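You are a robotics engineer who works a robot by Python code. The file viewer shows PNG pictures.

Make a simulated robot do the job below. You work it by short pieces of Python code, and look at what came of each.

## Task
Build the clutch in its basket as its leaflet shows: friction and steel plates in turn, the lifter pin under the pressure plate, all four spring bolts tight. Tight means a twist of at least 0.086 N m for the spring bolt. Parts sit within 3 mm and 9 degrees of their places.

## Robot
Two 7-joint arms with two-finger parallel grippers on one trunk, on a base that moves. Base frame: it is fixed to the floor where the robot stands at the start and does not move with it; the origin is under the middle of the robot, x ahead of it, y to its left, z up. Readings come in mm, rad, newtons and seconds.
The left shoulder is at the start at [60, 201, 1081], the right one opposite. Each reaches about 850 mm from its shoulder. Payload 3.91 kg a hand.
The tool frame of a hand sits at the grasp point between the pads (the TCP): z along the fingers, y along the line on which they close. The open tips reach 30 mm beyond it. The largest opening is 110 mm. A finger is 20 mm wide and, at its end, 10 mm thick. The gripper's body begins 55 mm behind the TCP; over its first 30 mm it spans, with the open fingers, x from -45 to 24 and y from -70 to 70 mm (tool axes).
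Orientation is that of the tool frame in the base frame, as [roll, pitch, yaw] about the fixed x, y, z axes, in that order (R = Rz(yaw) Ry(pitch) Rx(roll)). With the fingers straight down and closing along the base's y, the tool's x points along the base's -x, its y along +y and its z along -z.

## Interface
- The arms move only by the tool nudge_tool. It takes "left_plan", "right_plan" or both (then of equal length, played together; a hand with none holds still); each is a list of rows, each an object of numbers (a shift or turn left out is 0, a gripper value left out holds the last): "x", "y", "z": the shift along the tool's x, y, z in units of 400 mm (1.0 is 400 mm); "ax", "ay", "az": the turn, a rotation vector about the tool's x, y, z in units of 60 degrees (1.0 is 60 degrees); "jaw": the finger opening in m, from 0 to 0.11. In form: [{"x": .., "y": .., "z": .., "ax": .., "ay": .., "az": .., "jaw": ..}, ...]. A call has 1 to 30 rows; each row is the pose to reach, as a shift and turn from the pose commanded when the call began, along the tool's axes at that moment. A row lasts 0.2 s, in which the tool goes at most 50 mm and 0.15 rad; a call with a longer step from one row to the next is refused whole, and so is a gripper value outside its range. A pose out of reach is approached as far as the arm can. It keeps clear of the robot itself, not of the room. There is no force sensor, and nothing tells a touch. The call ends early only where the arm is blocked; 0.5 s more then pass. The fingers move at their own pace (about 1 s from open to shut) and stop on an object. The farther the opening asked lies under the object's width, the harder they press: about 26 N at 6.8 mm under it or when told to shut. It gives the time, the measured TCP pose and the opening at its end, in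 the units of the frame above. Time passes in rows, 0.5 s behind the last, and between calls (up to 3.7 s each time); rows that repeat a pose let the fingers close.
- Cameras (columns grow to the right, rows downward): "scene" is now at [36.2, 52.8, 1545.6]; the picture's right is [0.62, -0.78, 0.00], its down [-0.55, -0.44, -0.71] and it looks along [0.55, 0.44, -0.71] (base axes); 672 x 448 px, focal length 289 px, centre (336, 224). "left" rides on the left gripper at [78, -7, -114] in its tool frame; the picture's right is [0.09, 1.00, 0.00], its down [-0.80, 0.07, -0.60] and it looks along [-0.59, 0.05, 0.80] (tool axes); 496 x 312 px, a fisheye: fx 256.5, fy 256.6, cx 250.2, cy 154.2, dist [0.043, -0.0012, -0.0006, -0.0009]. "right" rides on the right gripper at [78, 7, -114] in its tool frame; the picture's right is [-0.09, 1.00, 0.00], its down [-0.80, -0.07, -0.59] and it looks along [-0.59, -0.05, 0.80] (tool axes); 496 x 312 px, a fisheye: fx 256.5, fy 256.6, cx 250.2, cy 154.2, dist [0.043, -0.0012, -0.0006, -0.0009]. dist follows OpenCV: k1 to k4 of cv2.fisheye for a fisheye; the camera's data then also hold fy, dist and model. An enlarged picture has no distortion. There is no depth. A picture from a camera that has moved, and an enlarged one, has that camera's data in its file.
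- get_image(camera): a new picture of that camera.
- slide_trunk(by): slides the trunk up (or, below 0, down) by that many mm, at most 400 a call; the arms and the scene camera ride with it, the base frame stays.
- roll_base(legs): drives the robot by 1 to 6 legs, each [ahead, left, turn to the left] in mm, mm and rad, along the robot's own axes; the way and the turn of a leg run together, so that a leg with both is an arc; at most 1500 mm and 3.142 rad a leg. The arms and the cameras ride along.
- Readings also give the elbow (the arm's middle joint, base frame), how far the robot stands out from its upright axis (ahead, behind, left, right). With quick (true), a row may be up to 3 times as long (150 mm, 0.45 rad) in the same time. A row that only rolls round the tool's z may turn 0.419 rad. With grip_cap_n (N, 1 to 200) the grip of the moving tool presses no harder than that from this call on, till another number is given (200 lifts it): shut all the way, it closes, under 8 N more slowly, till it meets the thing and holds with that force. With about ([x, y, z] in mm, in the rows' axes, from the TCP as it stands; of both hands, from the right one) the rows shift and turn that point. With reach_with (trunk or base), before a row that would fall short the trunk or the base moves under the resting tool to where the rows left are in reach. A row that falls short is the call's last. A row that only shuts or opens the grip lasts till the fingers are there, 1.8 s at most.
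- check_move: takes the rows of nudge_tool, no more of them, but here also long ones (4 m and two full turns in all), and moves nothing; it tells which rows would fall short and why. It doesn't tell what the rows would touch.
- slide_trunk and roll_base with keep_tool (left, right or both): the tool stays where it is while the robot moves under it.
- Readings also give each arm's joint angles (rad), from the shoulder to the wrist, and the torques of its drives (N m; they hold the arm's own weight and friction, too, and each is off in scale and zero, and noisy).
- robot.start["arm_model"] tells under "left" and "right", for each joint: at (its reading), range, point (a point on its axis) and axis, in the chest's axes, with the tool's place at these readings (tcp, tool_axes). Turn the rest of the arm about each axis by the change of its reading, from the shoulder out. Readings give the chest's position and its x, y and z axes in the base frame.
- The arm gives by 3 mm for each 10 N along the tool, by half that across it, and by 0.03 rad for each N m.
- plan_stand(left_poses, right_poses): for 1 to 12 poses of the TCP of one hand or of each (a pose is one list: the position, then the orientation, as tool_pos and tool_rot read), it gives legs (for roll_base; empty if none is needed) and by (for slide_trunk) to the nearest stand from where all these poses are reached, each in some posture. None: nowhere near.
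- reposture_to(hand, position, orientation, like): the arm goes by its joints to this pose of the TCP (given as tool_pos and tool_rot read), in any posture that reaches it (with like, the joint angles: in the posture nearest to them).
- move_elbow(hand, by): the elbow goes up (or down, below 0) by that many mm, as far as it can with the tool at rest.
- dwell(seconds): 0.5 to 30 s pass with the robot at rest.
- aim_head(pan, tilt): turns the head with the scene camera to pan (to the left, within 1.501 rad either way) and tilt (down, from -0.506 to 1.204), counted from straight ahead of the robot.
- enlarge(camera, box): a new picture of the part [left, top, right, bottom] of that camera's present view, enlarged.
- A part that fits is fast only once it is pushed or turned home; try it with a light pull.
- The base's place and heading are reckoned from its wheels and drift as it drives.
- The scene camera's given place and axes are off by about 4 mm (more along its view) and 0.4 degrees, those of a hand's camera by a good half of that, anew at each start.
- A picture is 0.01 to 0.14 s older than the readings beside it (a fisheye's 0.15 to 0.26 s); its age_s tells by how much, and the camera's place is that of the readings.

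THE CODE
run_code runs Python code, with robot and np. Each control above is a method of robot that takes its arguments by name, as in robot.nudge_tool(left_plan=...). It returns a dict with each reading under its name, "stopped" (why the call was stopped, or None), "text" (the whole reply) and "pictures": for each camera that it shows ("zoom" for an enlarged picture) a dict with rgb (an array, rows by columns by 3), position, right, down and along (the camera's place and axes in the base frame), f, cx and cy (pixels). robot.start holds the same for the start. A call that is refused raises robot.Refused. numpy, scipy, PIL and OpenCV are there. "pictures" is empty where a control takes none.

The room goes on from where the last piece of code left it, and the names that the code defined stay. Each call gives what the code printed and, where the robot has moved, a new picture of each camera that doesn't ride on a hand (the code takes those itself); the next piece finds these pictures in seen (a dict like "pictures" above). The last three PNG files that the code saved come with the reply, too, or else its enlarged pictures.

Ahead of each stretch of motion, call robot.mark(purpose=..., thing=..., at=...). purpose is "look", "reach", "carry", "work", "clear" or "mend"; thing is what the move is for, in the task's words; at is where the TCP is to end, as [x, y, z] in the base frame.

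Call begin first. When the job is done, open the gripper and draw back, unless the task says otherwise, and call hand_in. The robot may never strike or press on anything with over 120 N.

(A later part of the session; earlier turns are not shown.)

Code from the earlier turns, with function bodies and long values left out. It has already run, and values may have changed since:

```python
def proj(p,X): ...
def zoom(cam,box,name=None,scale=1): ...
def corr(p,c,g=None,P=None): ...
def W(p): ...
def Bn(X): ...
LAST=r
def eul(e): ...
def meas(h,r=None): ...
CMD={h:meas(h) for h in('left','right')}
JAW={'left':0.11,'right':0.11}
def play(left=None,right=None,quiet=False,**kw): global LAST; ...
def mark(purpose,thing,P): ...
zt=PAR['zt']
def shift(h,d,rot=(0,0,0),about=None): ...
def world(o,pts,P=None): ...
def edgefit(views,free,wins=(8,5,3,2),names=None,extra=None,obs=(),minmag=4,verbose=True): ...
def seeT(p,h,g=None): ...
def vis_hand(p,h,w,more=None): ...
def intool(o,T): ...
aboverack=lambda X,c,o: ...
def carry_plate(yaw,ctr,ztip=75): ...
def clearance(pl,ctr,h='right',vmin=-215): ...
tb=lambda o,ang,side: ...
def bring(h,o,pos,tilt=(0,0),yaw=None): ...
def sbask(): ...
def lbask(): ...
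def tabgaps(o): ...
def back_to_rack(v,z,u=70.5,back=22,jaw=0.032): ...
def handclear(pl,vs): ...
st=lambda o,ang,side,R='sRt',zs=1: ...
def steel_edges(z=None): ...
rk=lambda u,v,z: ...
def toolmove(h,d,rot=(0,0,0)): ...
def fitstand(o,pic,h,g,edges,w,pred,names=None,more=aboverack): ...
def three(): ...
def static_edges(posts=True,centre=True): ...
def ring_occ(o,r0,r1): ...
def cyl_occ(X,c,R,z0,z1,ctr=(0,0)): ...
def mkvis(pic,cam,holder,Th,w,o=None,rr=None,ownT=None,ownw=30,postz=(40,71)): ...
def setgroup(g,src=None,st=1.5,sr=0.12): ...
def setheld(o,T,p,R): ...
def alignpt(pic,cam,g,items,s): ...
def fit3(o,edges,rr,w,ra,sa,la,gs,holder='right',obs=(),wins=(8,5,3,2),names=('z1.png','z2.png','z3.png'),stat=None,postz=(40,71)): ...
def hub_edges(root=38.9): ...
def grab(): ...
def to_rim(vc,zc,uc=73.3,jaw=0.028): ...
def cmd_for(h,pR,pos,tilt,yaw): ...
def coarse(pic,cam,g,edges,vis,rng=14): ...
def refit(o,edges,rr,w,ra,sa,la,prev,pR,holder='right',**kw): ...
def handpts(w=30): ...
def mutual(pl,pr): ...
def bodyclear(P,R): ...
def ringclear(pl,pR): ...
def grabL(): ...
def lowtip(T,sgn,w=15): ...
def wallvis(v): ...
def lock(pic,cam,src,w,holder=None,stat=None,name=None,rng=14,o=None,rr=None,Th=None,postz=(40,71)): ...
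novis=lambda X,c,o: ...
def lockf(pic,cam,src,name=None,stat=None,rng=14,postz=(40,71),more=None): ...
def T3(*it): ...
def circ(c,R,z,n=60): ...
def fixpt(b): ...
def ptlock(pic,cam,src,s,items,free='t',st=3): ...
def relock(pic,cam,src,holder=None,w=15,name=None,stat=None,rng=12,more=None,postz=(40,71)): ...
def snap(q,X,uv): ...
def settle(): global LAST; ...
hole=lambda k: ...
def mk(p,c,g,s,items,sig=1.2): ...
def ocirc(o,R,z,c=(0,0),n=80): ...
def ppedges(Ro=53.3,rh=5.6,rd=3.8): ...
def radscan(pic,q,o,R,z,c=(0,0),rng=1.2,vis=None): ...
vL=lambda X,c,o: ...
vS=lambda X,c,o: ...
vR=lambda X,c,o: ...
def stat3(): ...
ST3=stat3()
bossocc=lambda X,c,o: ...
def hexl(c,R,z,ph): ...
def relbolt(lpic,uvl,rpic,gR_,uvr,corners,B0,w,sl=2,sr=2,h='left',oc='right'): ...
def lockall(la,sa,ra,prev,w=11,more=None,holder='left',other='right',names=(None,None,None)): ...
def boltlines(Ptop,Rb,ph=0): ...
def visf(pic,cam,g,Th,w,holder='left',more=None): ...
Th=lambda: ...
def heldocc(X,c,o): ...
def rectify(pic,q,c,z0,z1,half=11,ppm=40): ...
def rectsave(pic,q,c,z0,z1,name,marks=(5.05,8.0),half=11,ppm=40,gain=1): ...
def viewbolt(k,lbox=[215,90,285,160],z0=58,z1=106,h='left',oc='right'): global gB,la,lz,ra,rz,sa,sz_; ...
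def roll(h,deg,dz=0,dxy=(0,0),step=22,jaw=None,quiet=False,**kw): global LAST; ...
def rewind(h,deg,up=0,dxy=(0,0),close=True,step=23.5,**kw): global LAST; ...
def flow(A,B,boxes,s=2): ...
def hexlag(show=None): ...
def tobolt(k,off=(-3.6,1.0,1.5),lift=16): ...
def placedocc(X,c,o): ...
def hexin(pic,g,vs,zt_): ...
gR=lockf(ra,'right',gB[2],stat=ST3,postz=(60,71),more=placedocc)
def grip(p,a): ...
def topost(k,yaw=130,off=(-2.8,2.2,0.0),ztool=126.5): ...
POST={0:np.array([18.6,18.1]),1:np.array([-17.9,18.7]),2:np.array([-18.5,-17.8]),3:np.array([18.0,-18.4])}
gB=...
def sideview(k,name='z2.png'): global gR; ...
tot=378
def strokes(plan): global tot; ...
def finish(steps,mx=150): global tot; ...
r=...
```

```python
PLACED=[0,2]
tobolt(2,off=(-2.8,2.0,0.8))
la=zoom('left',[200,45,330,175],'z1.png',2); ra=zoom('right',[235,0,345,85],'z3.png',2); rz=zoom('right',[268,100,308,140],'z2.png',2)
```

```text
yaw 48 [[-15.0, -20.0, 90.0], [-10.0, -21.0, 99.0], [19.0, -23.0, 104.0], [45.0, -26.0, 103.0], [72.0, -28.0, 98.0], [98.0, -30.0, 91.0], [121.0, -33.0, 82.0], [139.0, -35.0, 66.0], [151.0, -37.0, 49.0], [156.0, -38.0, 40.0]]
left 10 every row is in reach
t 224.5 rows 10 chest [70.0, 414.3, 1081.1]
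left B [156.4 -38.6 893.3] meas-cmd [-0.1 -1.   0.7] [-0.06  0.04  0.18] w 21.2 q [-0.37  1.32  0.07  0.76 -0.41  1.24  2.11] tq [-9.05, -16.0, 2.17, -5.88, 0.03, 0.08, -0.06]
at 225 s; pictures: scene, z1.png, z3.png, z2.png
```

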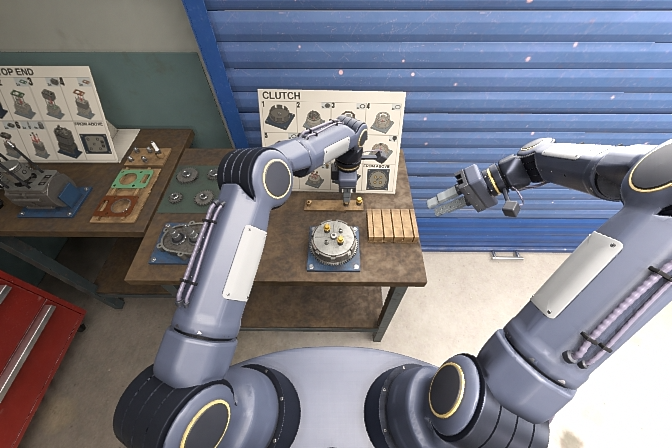

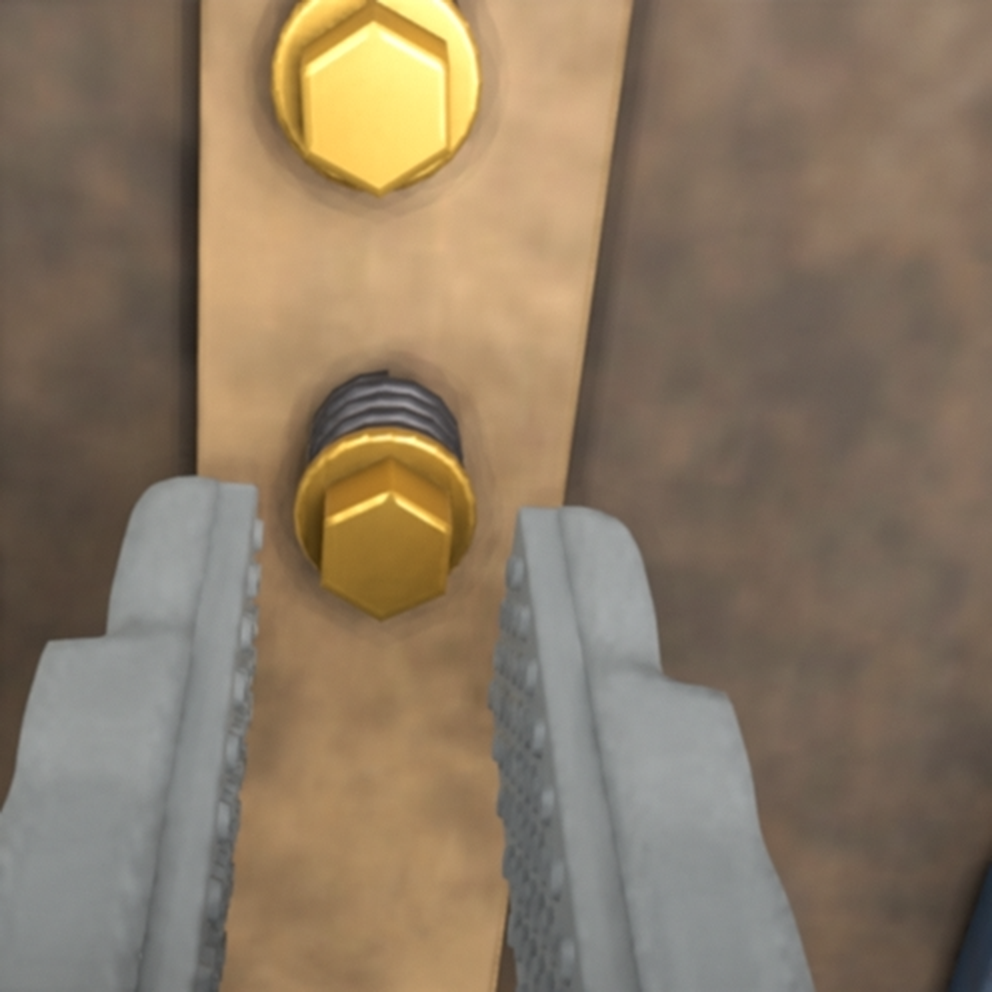

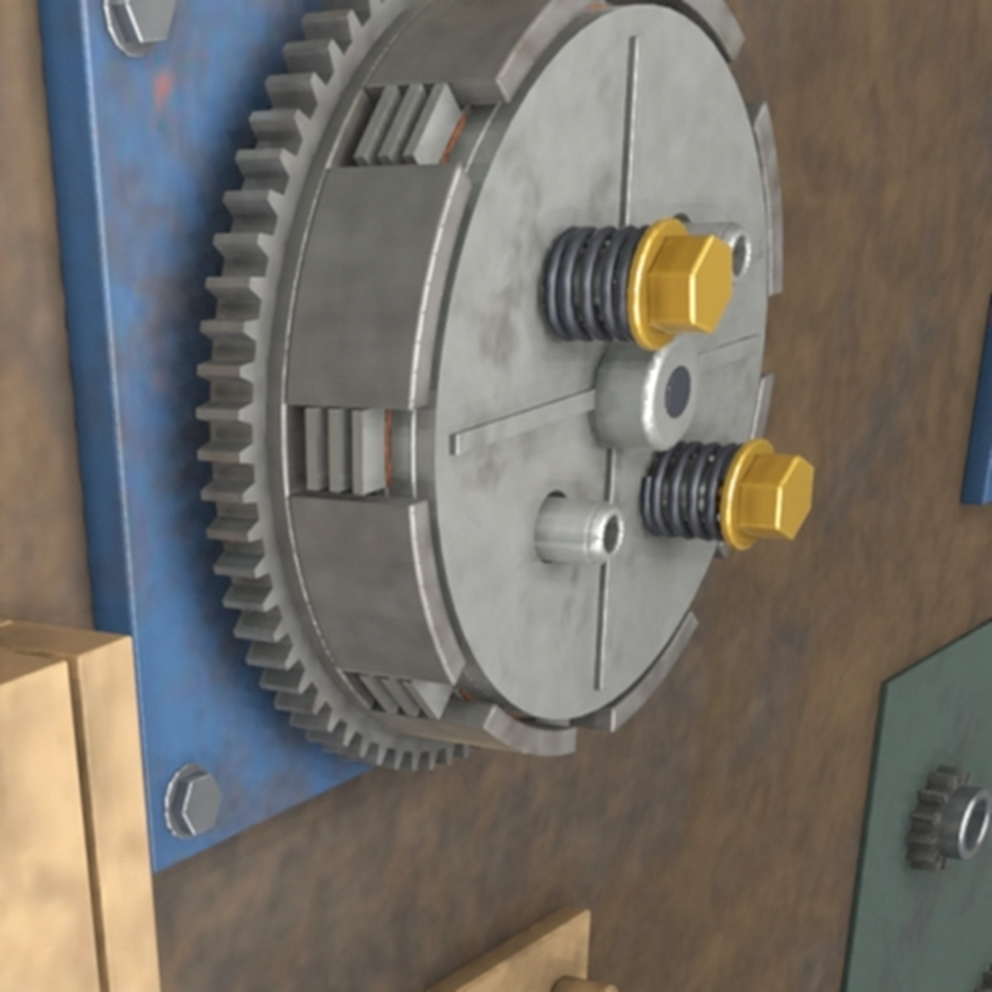

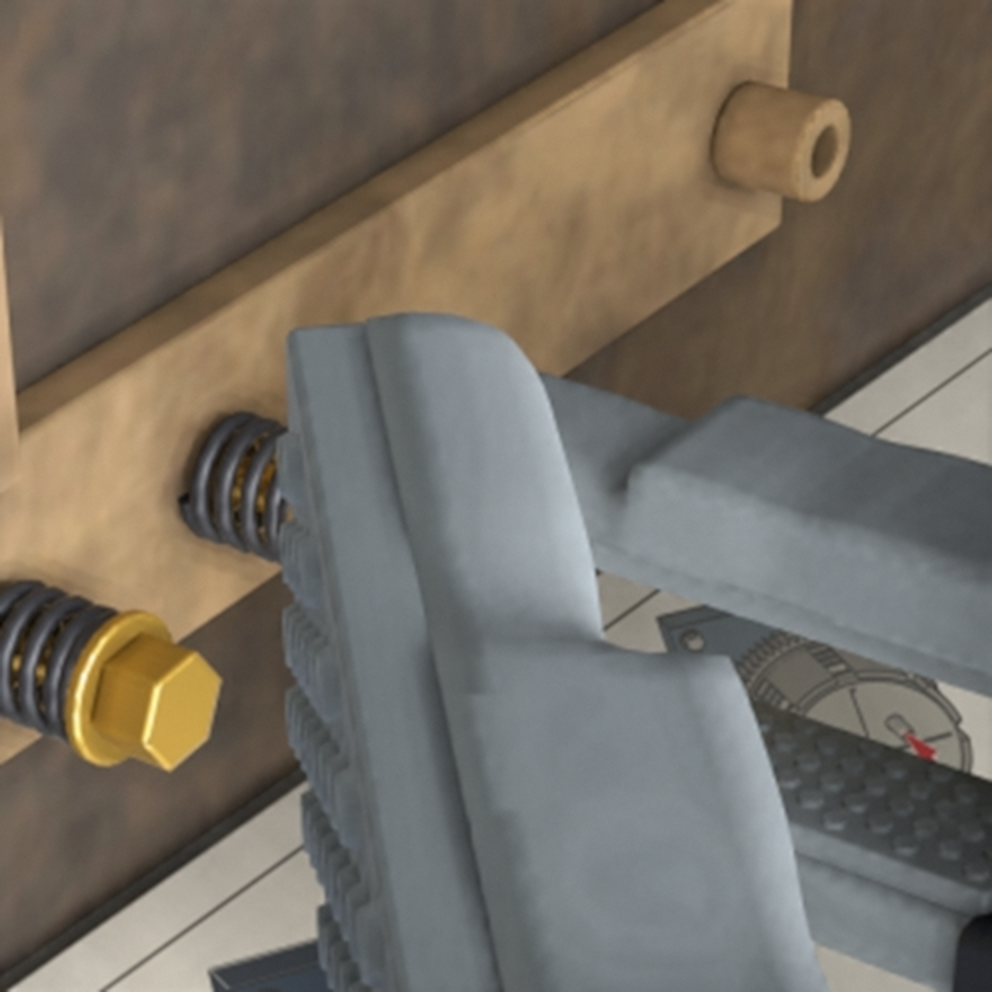

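```python
vs=[(391,493),(450,531),(445,592),(381,620),(321,585),(326,524)]; v1=[(374,20),(446,61),(447,146),(379,196),(307,153),(304,68)]
for z in(37,38,39,40,41):
    c,a=hexin(la,None,vs,z); c1,a1=hexin(la,None,v1,z); print(z,c.round(2),round(a,1),np.linalg.norm(c1-c).round(2),round(a1,1))
sx=zoom('scene',[335,188,365,212],'z2.png',1.6)
```

```text
37 [-0.13  0.72 37.  ] -1.2 40.19 -7.1
38 [-0.66  0.76 38.  ] -1.2 40.46 -7.1
39 [-1.18  0.81 39.  ] -1.2 40.73 -7.1
40 [-1.7   0.86 40.  ] -1.2 40.99 -7.1
41 [-2.23  0.91 41.  ] -1.2 41.26 -7.1
at 225 s; pictures: z2.png
```

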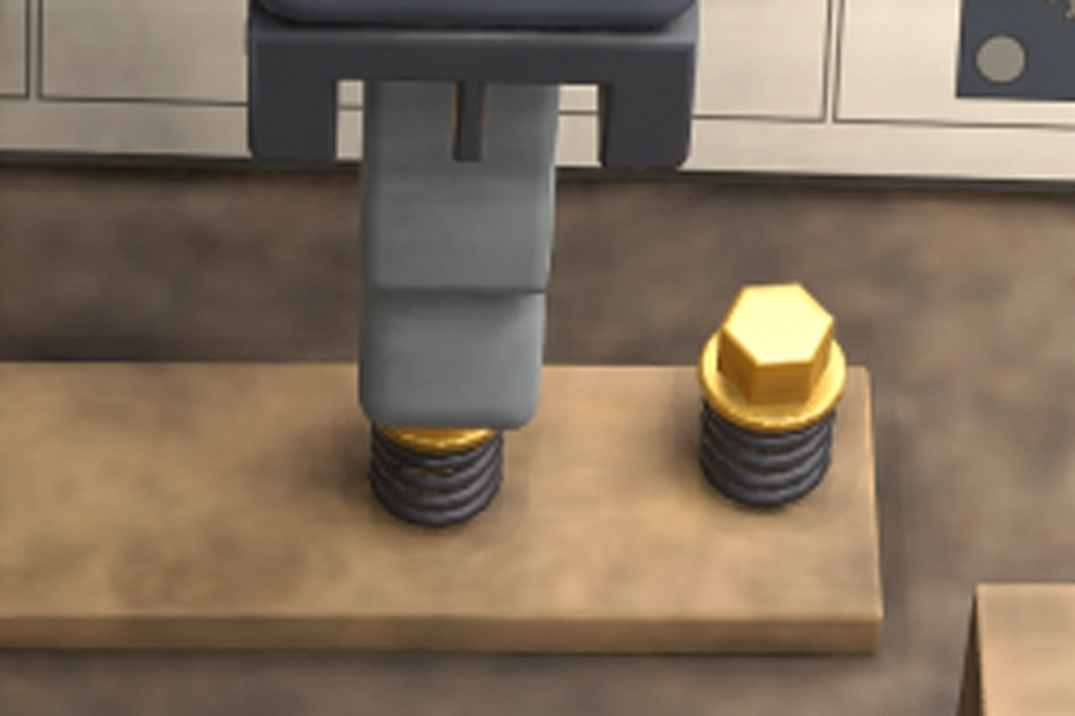

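```python
grip((-0.6,0.75,38.0),-1.2)
lz=zoom('left',[215,90,285,160],'z1.png',2); sx=zoom('scene',[335,188,365,212],'z2.png',1.6)
```

```text
t 226.5 rows 4 chest [70.0, 414.3, 1081.1]
left B [157.3 -37.4 878.3] meas-cmd [ 1.5 -0.4 -1. ] [ 0.11  0.21 -0.05] w 11.3 q [-0.37  1.33  0.06  0.77 -0.41  1.21  2.12] tq [-8.47, -16.28, 2.04, -6.0, -0.04, 0.08, -0.08]
at 227 s; pictures: scene, z1.png, z2.png
```

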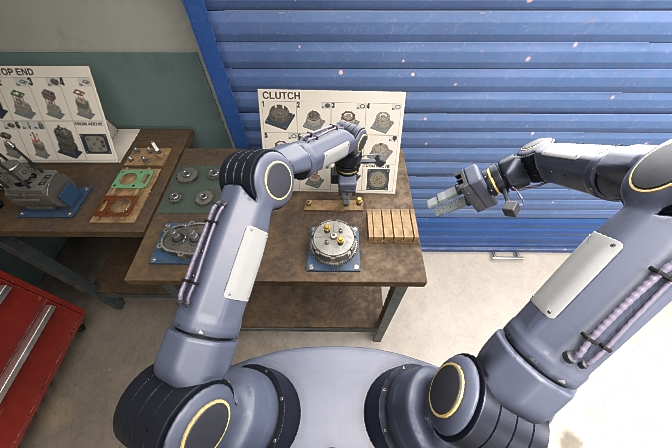

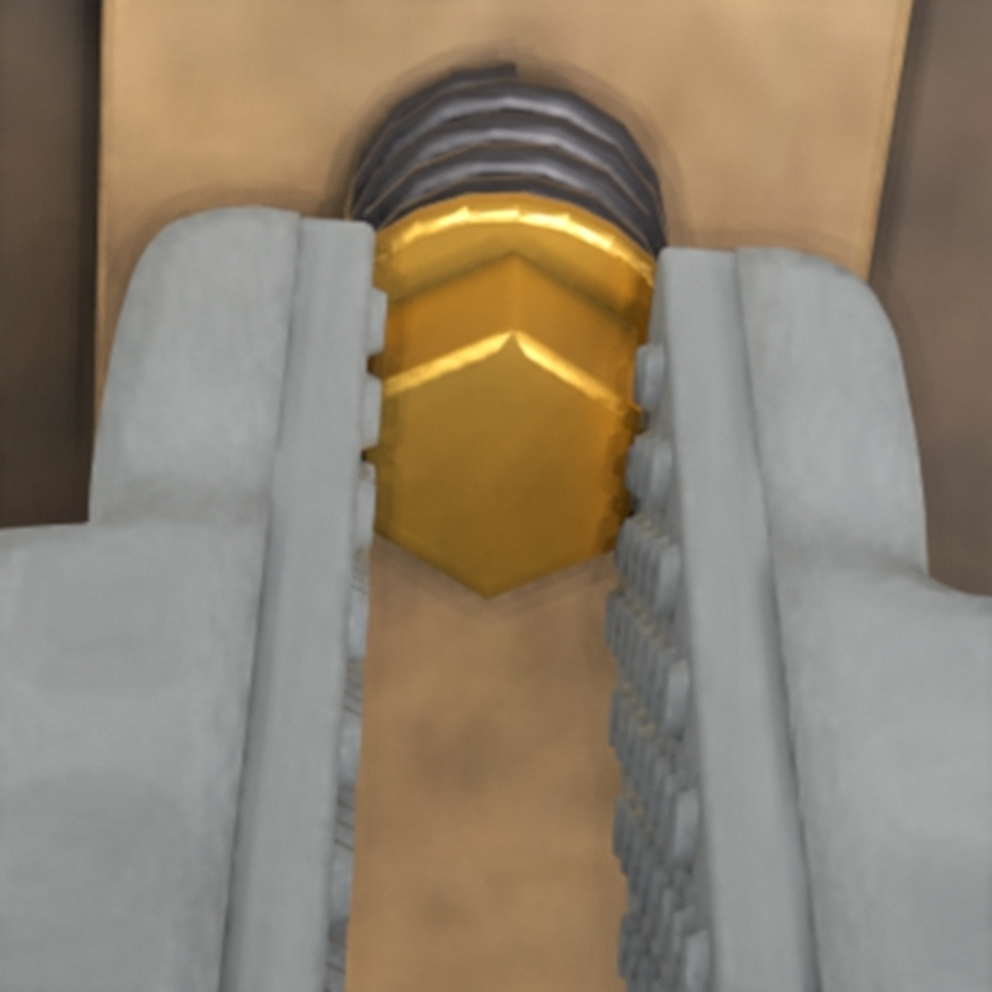

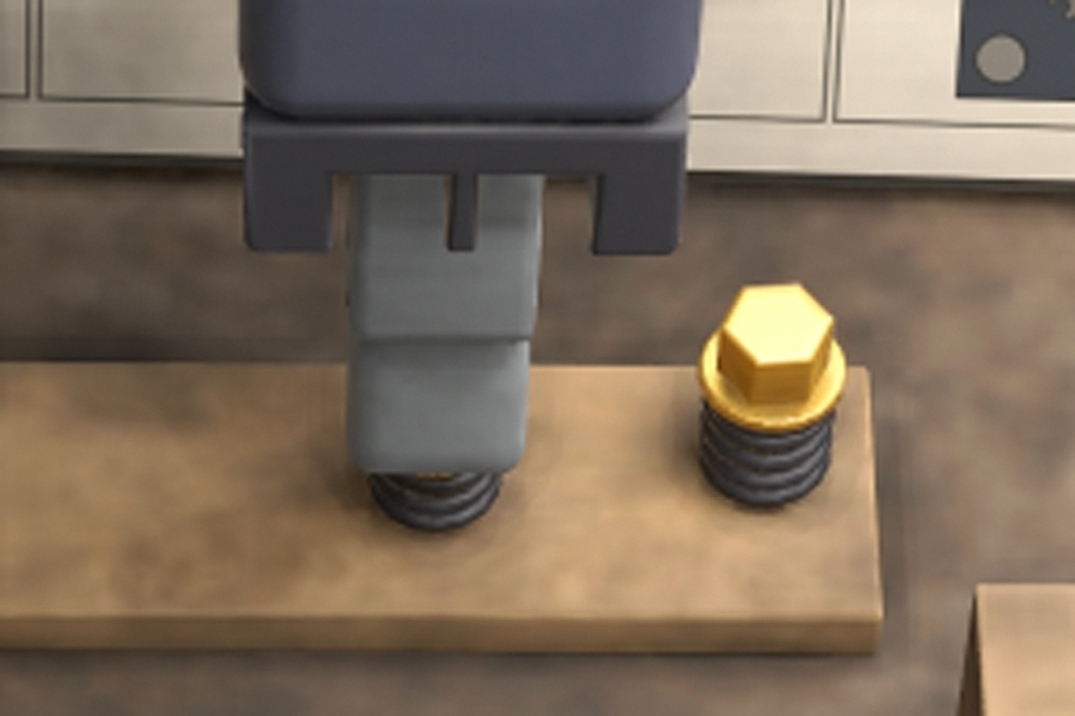

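```python
POST[1]=np.array([-17.6,18.5])
if topost(1,yaw=130,off=(-2.8+0.65,1.9-0.77,1.2),ztool=127.5):
    gB=('Lz',gB[1],gR); viewbolt(1,z0=55,z1=103)
```

```text
[[156.0, -37.0, 36.0], [155.0, -37.0, 54.0], [140.0, -32.0, 76.0], [121.0, -26.0, 92.0], [99.0, -19.0, 105.0], [75.0, -11.0, 114.0], [51.0, -4.0, 116.0], [25.0, 5.0, 116.0], [1.0, 12.0, 114.0], [-11.0, 16.0, 106.0], [-15.0, 17.0, 96.0]]
every row is in reach
t 229.1 rows 11 chest [69.5, 414.2, 1081.5]
left B [-17.   16.8 948.7] meas-cmd [-1.6 -0.6  0. ] [-0.02 -0.06  0.12] w 11.3 q [-0.65  0.76 -0.23  1.7  -0.2   0.86  2.87] tq [-5.16, -10.53, 1.29, -4.8, -0.11, -0.08, -0.11]
K69x/None n=234 med=0.50px

K70x/None n=197 med=0.32px

K71x/None n=230 med=0.48px

left [0.713 0.702]
scene [ 0.074 -0.997]
right [ 0.993 -0.118]
tool [-18.1   18.95 126.74] tip over post [-0.48  0.49] tilt [0.02 0.06]
at 230 s; pictures: scene, z1.png, z2.png, z3.png
```

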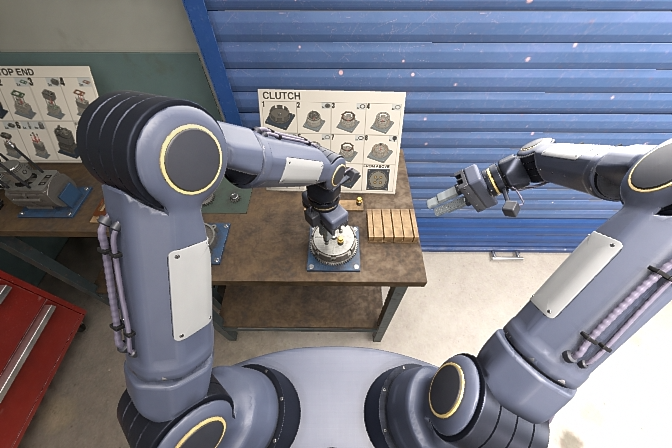

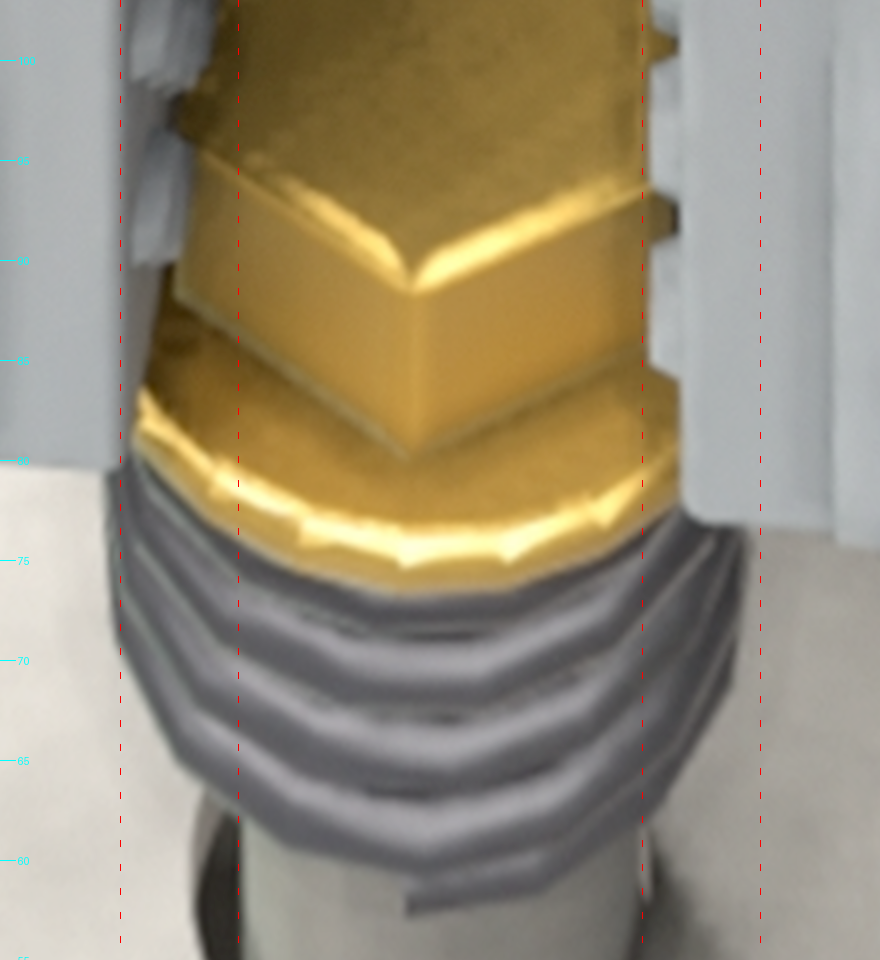

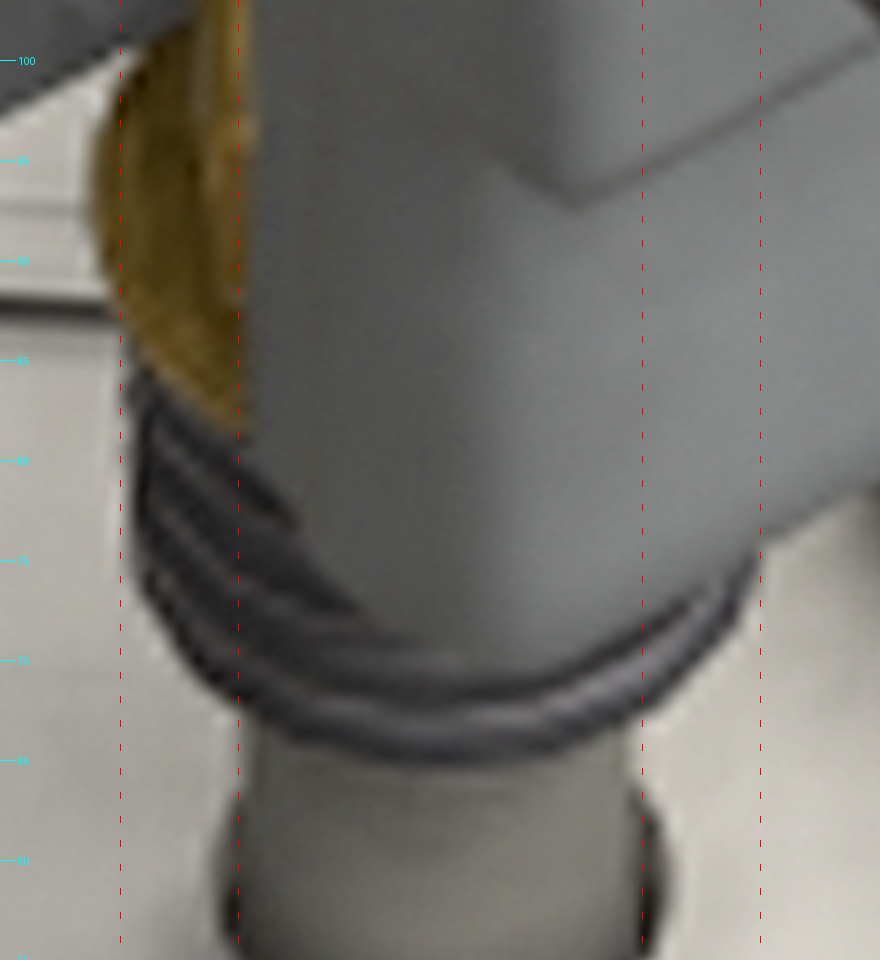

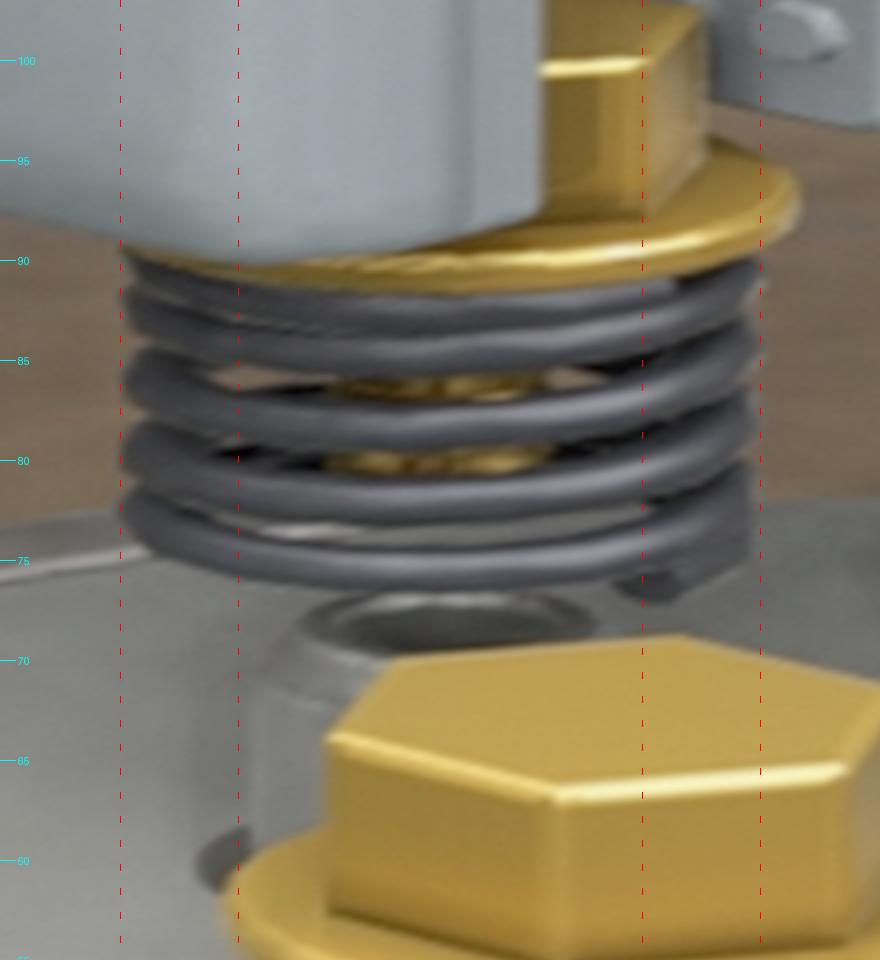

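```python
J=JAW['left']; t0=np.array(LAST['left_joint torques'])
Pt,Rt=shift('left',(0.0,0.3,-13.5))
play(left=[(Pt+[0,0,11],Rt,J),(Pt+[0,0,7.5],Rt,J),(Pt+[0,0,4.5],Rt,J),(Pt+[0,0,2],Rt,J),(Pt,Rt,J)]); settle(); print((np.array(LAST['left_joint torques'])-t0).round(1))
viewbolt(1,z0=52,z1=100)
rs=[dict(az=float(a/60),jaw=JAW['left']) for a in list(range(20,361,20))+[365,370,375,380,385,390,395,400]]
print(robot.check_move(left_plan=rs)['text'])
```

```text
t 230.9 rows 5 chest [68.7, 413.9, 1081.6]
left B [-17.5  16.5 935.7] meas-cmd [-2.1 -1.2  0.5] [-0.02 -0.06  0.06] w 11.3 q [-0.72  0.8  -0.35  1.71 -0.09  0.82  2.78] tq [-4.42, -9.57, 0.33, -5.29, -0.14, -0.47, -0.07]
[ 1.1  1.1 -1.8  0.1 -0.1 -0.7 -0. ]
K72x/None n=224 med=0.61px

K73x/None n=177 med=0.39px

K74x/None n=228 med=0.46px

left [0.711 0.703]
scene [ 0.074 -0.997]
right [ 0.993 -0.121]
tool [-17.88  19.21 115.12] tip over post [-0.26  0.79] tilt [0.03 0.1 ]
left hand would fall short: row 23, 24, 25, 26 (row 23: joint 7 at its end (1 is at the shoulder); short by 1.0 mm and 0.087 rad; another posture of the arm reaches the last pose; with reach_with the robot looks for a place from which the rows are in reach)
at 231 s; pictures: scene, z1.png, z2.png, z3.png
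```

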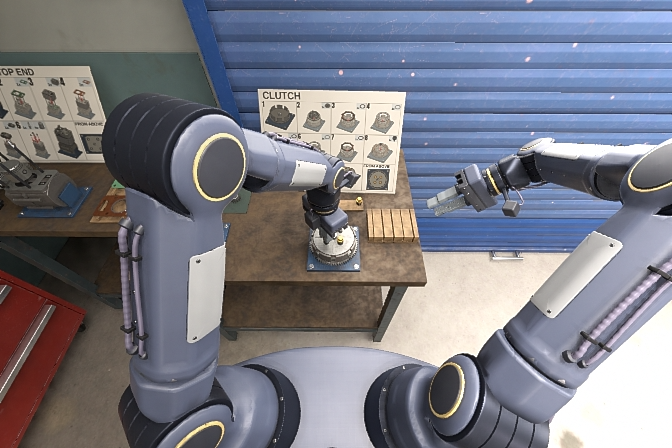

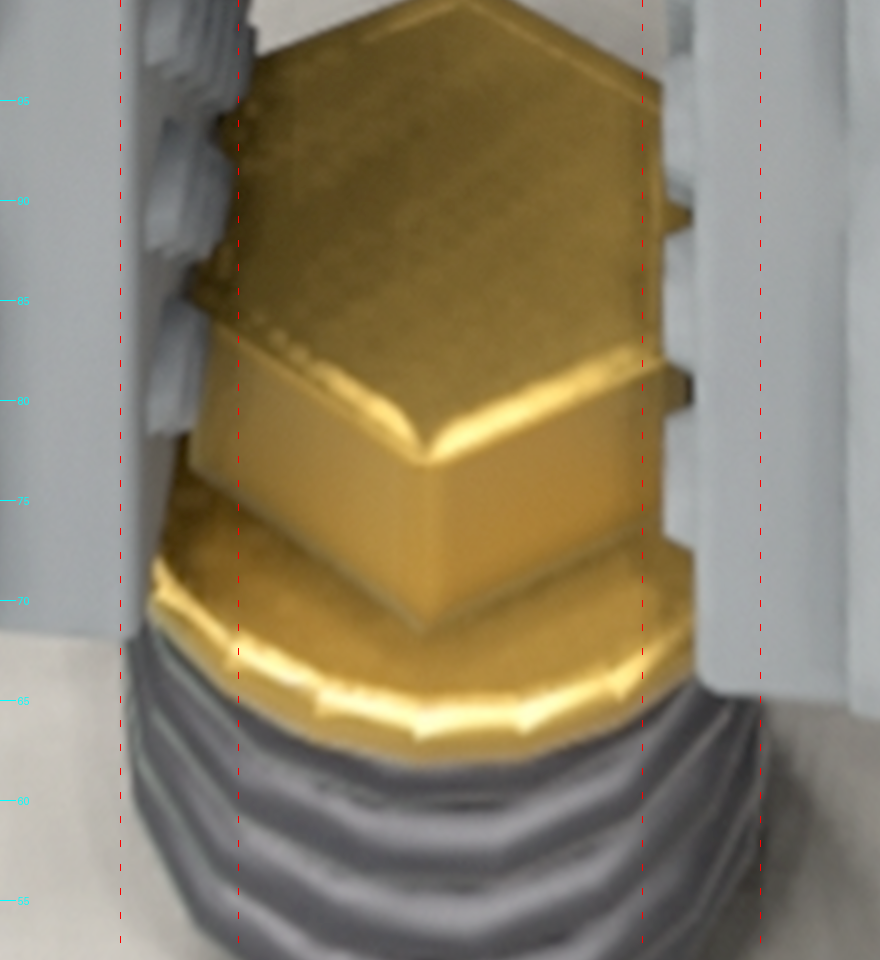

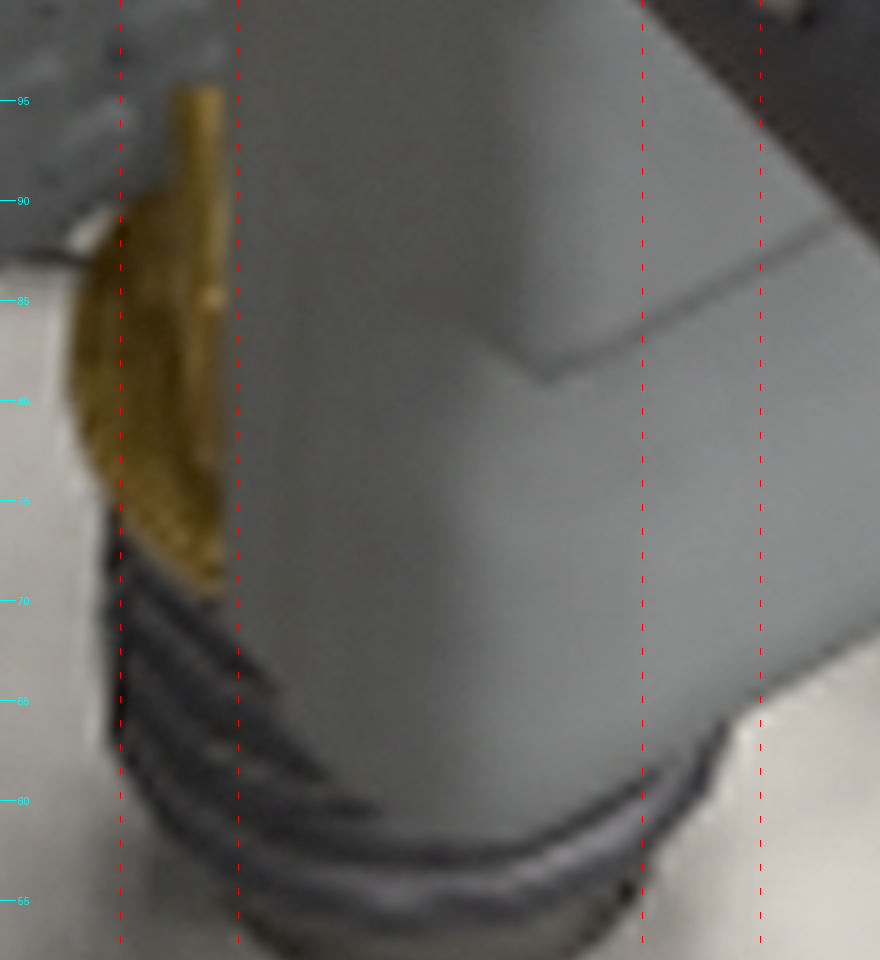

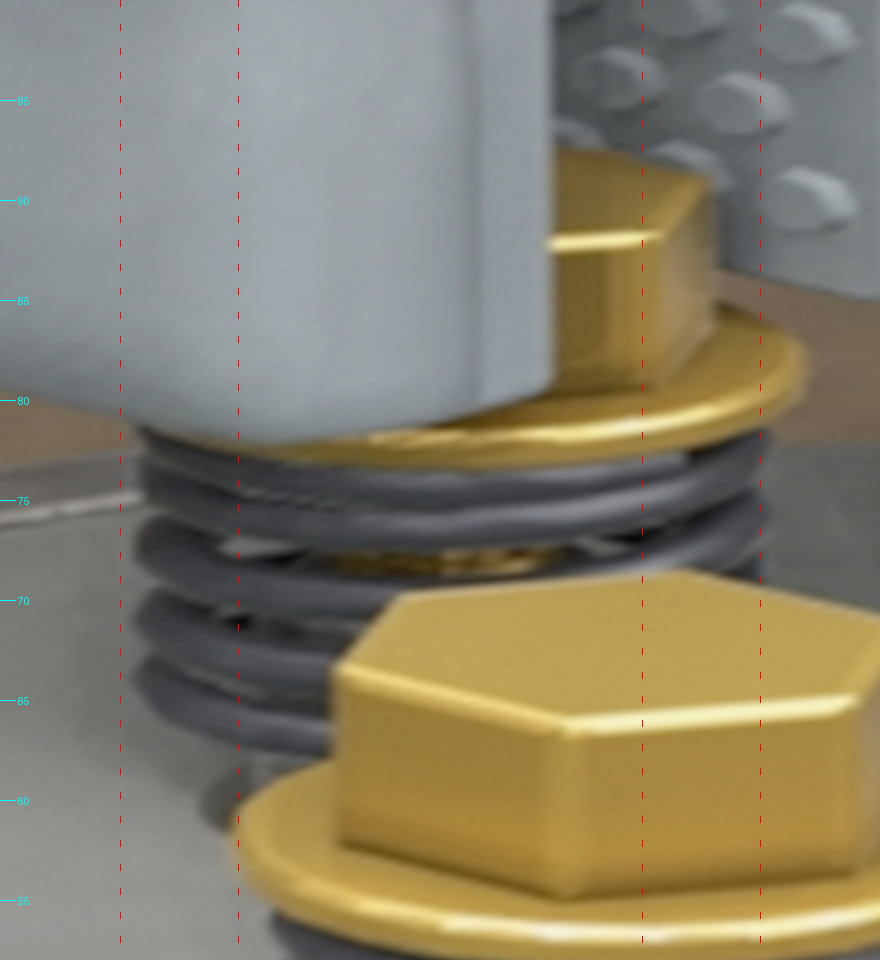

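```python
mark('work','spring bolt',CMD['left'][0])
roll('left',376,1.0,step=23); tot=376
lz=zoom('left',[215,90,285,160],'z1.png',2); sideview(1)
```

```text
t 235.3 rows 17
left B [-16.2  15.9 936.1] meas-cmd [-0.8 -1.7  1.9] [0.08 0.39 0.02] w 11.3 q [ 0.21  1.12  1.06  1.7  -1.23  1.4  -3.01] tq [-6.61, -11.19, 6.14, -2.47, -0.52, -0.93, -0.1]
K75x/None n=223 med=0.42px
at 235 s; pictures: scene, z1.png, z2.png
```

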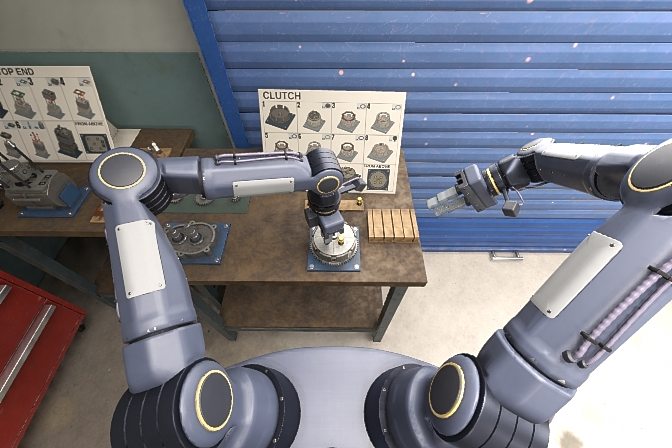

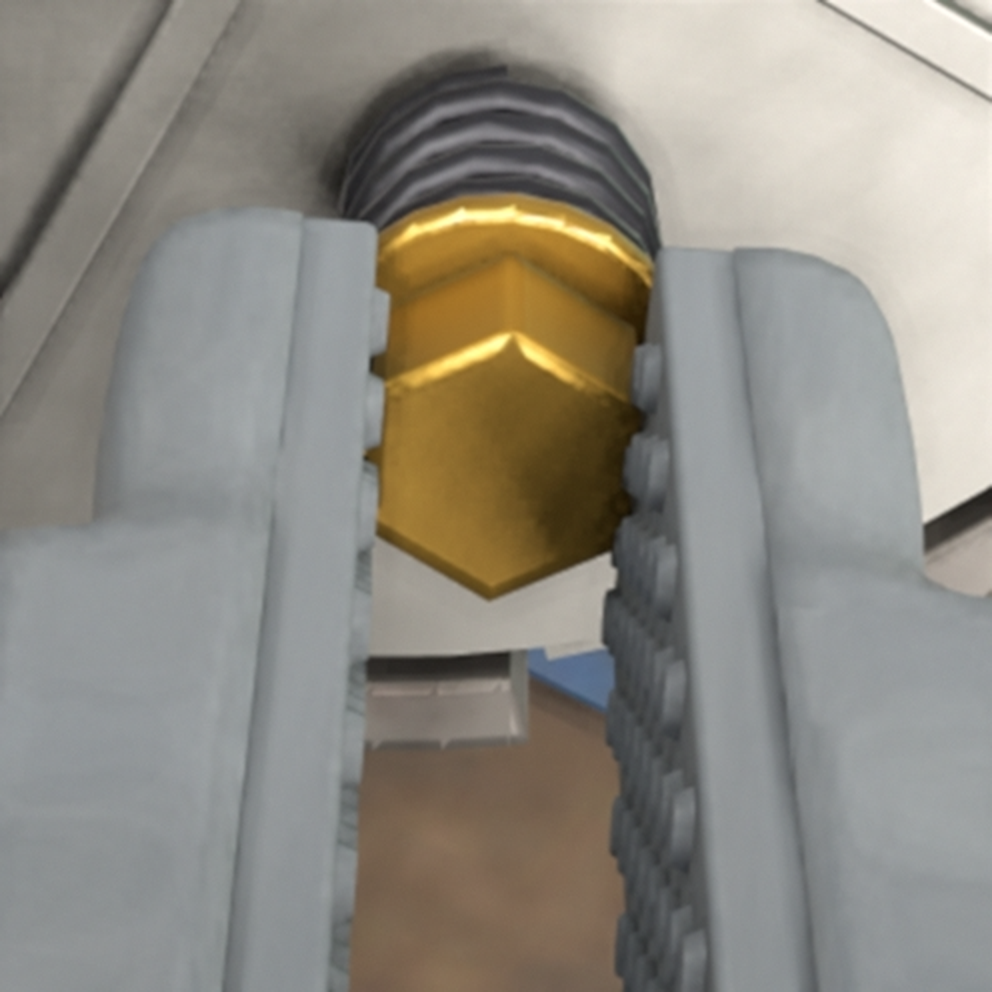

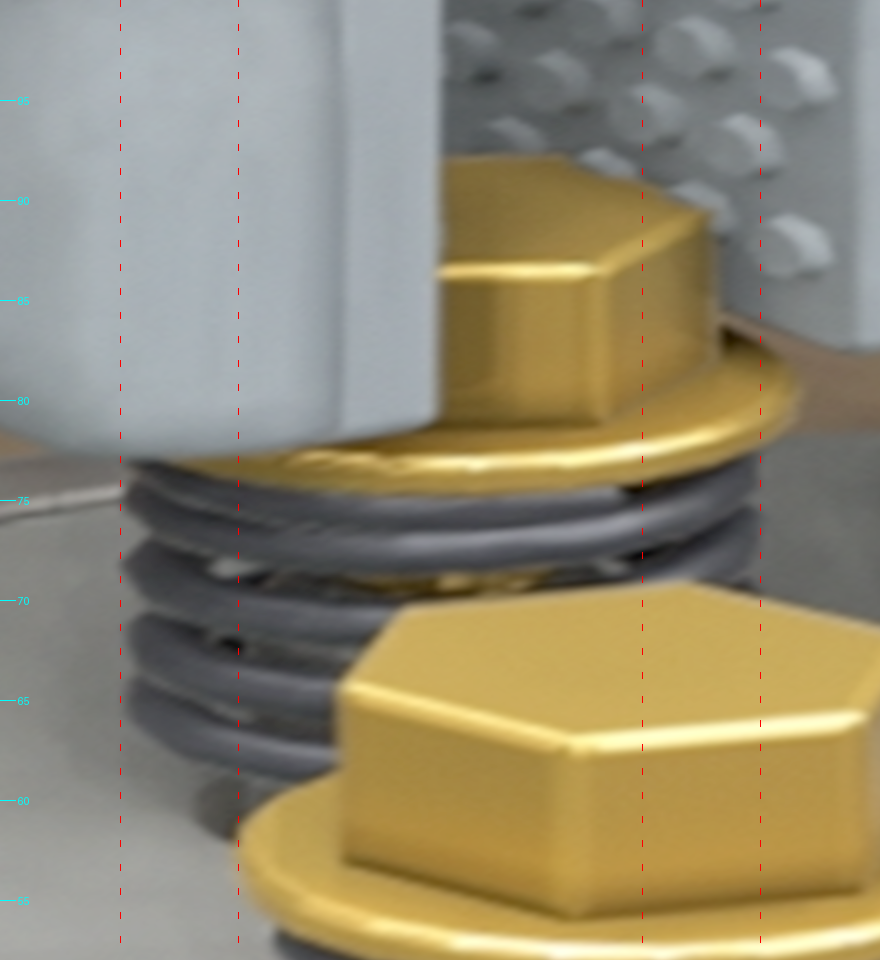

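```python
r=None
if strokes([(0.5,356),(0,360),(0,360)]):
    print(tot)
    if rewind('left',360,up=0): r=finish((44,14,14,14,14,14))
print(r,tot)
lz=zoom('left',[215,90,285,160],'z1.png',2); sideview(1)
```

```text
t 239.9 rows 19
left B [-16.1  16.4 936.3] meas-cmd [-0.6 -1.2  1.6] [ 0.04 -0.08  0.19] w 11.3 q [-0.47  0.78  0.    1.71 -0.42  0.86  2.76] tq [-4.65, -10.98, 2.0, -6.04, -0.21, -0.31, -0.1]
t 243.6 rows 16
left B [-16.3  16.9 935.1] meas-cmd [-0.8 -0.8  1.4] [-0.12  0.23 -0.03] w 11.3 q [ 0.22  1.13  1.08  1.7  -1.24  1.4  -2.95] tq [-6.43, -12.04, 6.52, -3.31, -0.53, 0.13, -0.09]
t 248.4 rows 19
left B [-16.5  16.  933.9] meas-cmd [-1.1 -1.6  0.2] [ 0.22  0.08 -0.03] w 11.4 q [-0.49  0.78 -0.03  1.71 -0.4   0.86  2.81] tq [-5.6, -11.12, 2.02, -4.89, -0.16, -0.07, -0.11]
odd grip
None 732
K76x/None n=232 med=0.46px
at 248 s; pictures: scene, z1.png, z2.png
```

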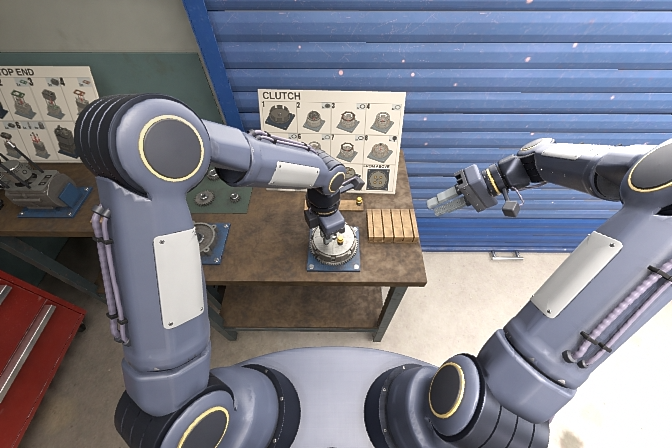

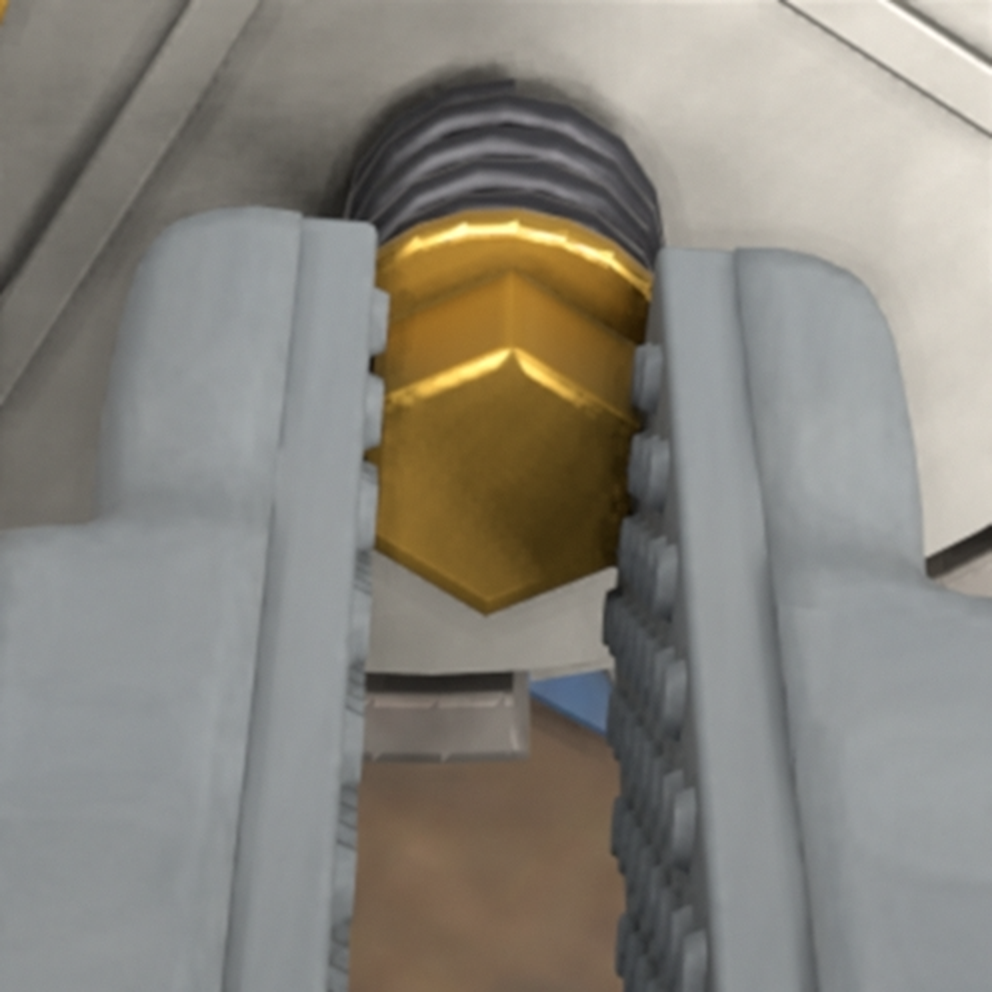

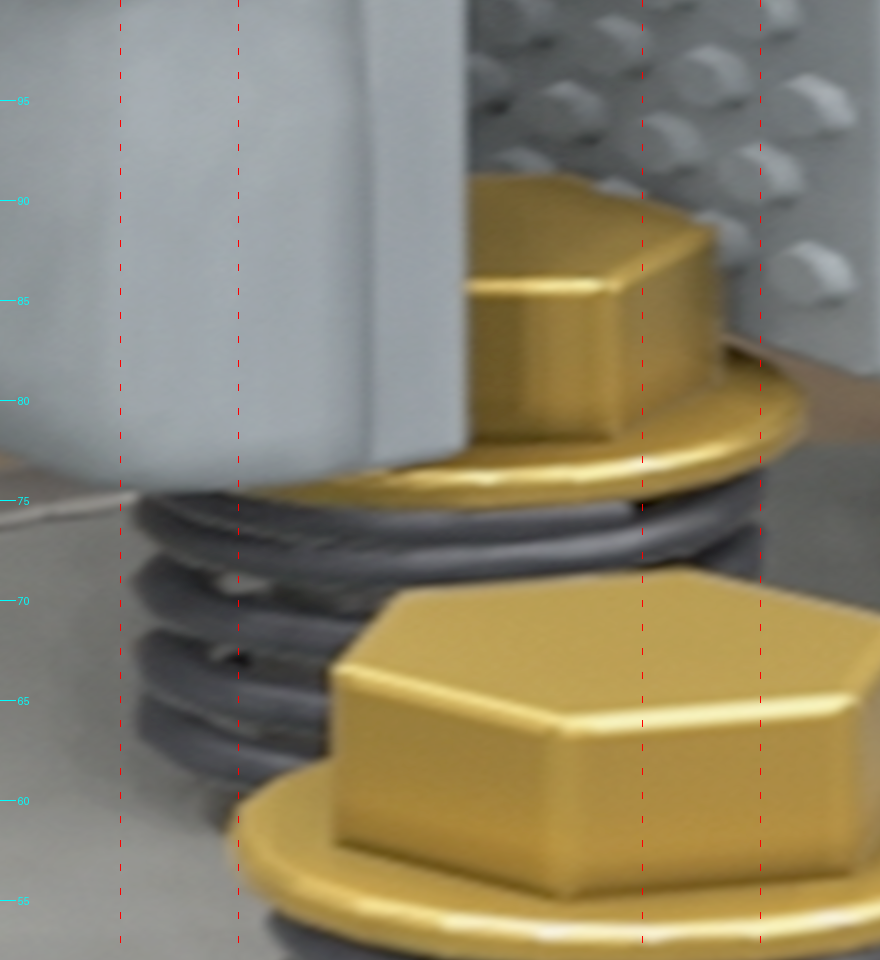

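```python
def strokes(plan):
    global tot
    for up,a in plan:
        w0=LAST['left_grip_width']
        if up is not None and not rewind('left',360,up=up): return False
        if abs(LAST['left_grip_width']-w0)>0.45: print('odd grip'); return False
        w0=LAST['left_grip_width']
        if not roll('left',a,a/360,step=23): return False
        tot+=a
        if LAST['left_grip_width']>w0+0.4: print('pried'); return False
    return True
r=None
if strokes([(None,360),(0,360)]):
    print(tot)
    if rewind('left',360,up=0): r=finish((44,14,14,14,14,14))
print(r,tot)
lz=zoom('left',[215,90,285,160],'z1.png',2); sideview(1)
```

```text
t 252.1 rows 16
left B [-16.9  15.6 933.9] meas-cmd [-1.5 -2.   1.2] [-0.12 -0.02  0.03] w 11.4 q [ 0.21  1.12  1.05  1.71 -1.24  1.38 -2.94] tq [-5.49, -11.39, 6.78, -1.43, -0.14, 0.17, -0.15]
t 257.1 rows 19
left B [-16.1  15.  933.8] meas-cmd [-0.6 -2.7  1.1] [0.08 0.34 0.2 ] w 11.3 q [-0.5   0.78 -0.04  1.7  -0.37  0.86  2.79] tq [-5.69, -10.86, 2.2, -5.09, -0.08, -0.1, -0.1]
t 260.8 rows 16
left B [-16.   15.8 933.1] meas-cmd [-0.5 -1.9  1.4] [-0.07  0.    0.14] w 11.3 q [ 0.21  1.11  1.04  1.71 -1.23  1.37 -2.94] tq [-6.17, -10.83, 6.02, -2.08, -0.17, 0.0, -0.16]
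1452
t 266.0 rows 19
left B [-15.8  15.8 932.1] meas-cmd [-0.4 -1.8  0.4] [-0.02  0.16  0.09] w 11.3 q [-0.5   0.79 -0.04  1.71 -0.38  0.85  2.8 ] tq [-6.05, -11.35, 2.38, -4.41, -0.02, 0.11, -0.05]
t 267.0 rows 2
left B [-16.3  16.1 932.1] meas-cmd [-0.8 -1.6  0.5] [-0.27  0.29  0.25] w 11.3 q [-0.36  0.79  0.15  1.71 -0.54  0.89  2.15] tq [-6.71, -11.57, 3.37, -4.82, -0.23, 0.41, -0.23]
t 267.5 rows 1
left B [-16.2  16.1 932.2] meas-cmd [-0.7 -1.5  0.6] [-0.1   0.29  0.16] w 11.2 q [-0.32  0.8   0.2   1.71 -0.58  0.91  1.94] tq [-5.54, -11.51, 3.96, -4.71, -0.18, 0.16, -0.21]
t 268.1 rows 1
left B [-16.6  17.1 931.5] meas-cmd [-1.2 -0.6 -0.1] [0.18 0.19 0.18] w 12.3 q [-0.29  0.8   0.24  1.71 -0.62  0.92  1.72] tq [-6.36, -11.66, 4.08, -4.42, -0.05, 0.21, -0.18]
pried at 1524
True 1524
K77x/None n=232 med=0.49px
at 268 s; pictures: scene, z1.png, z2.png
```

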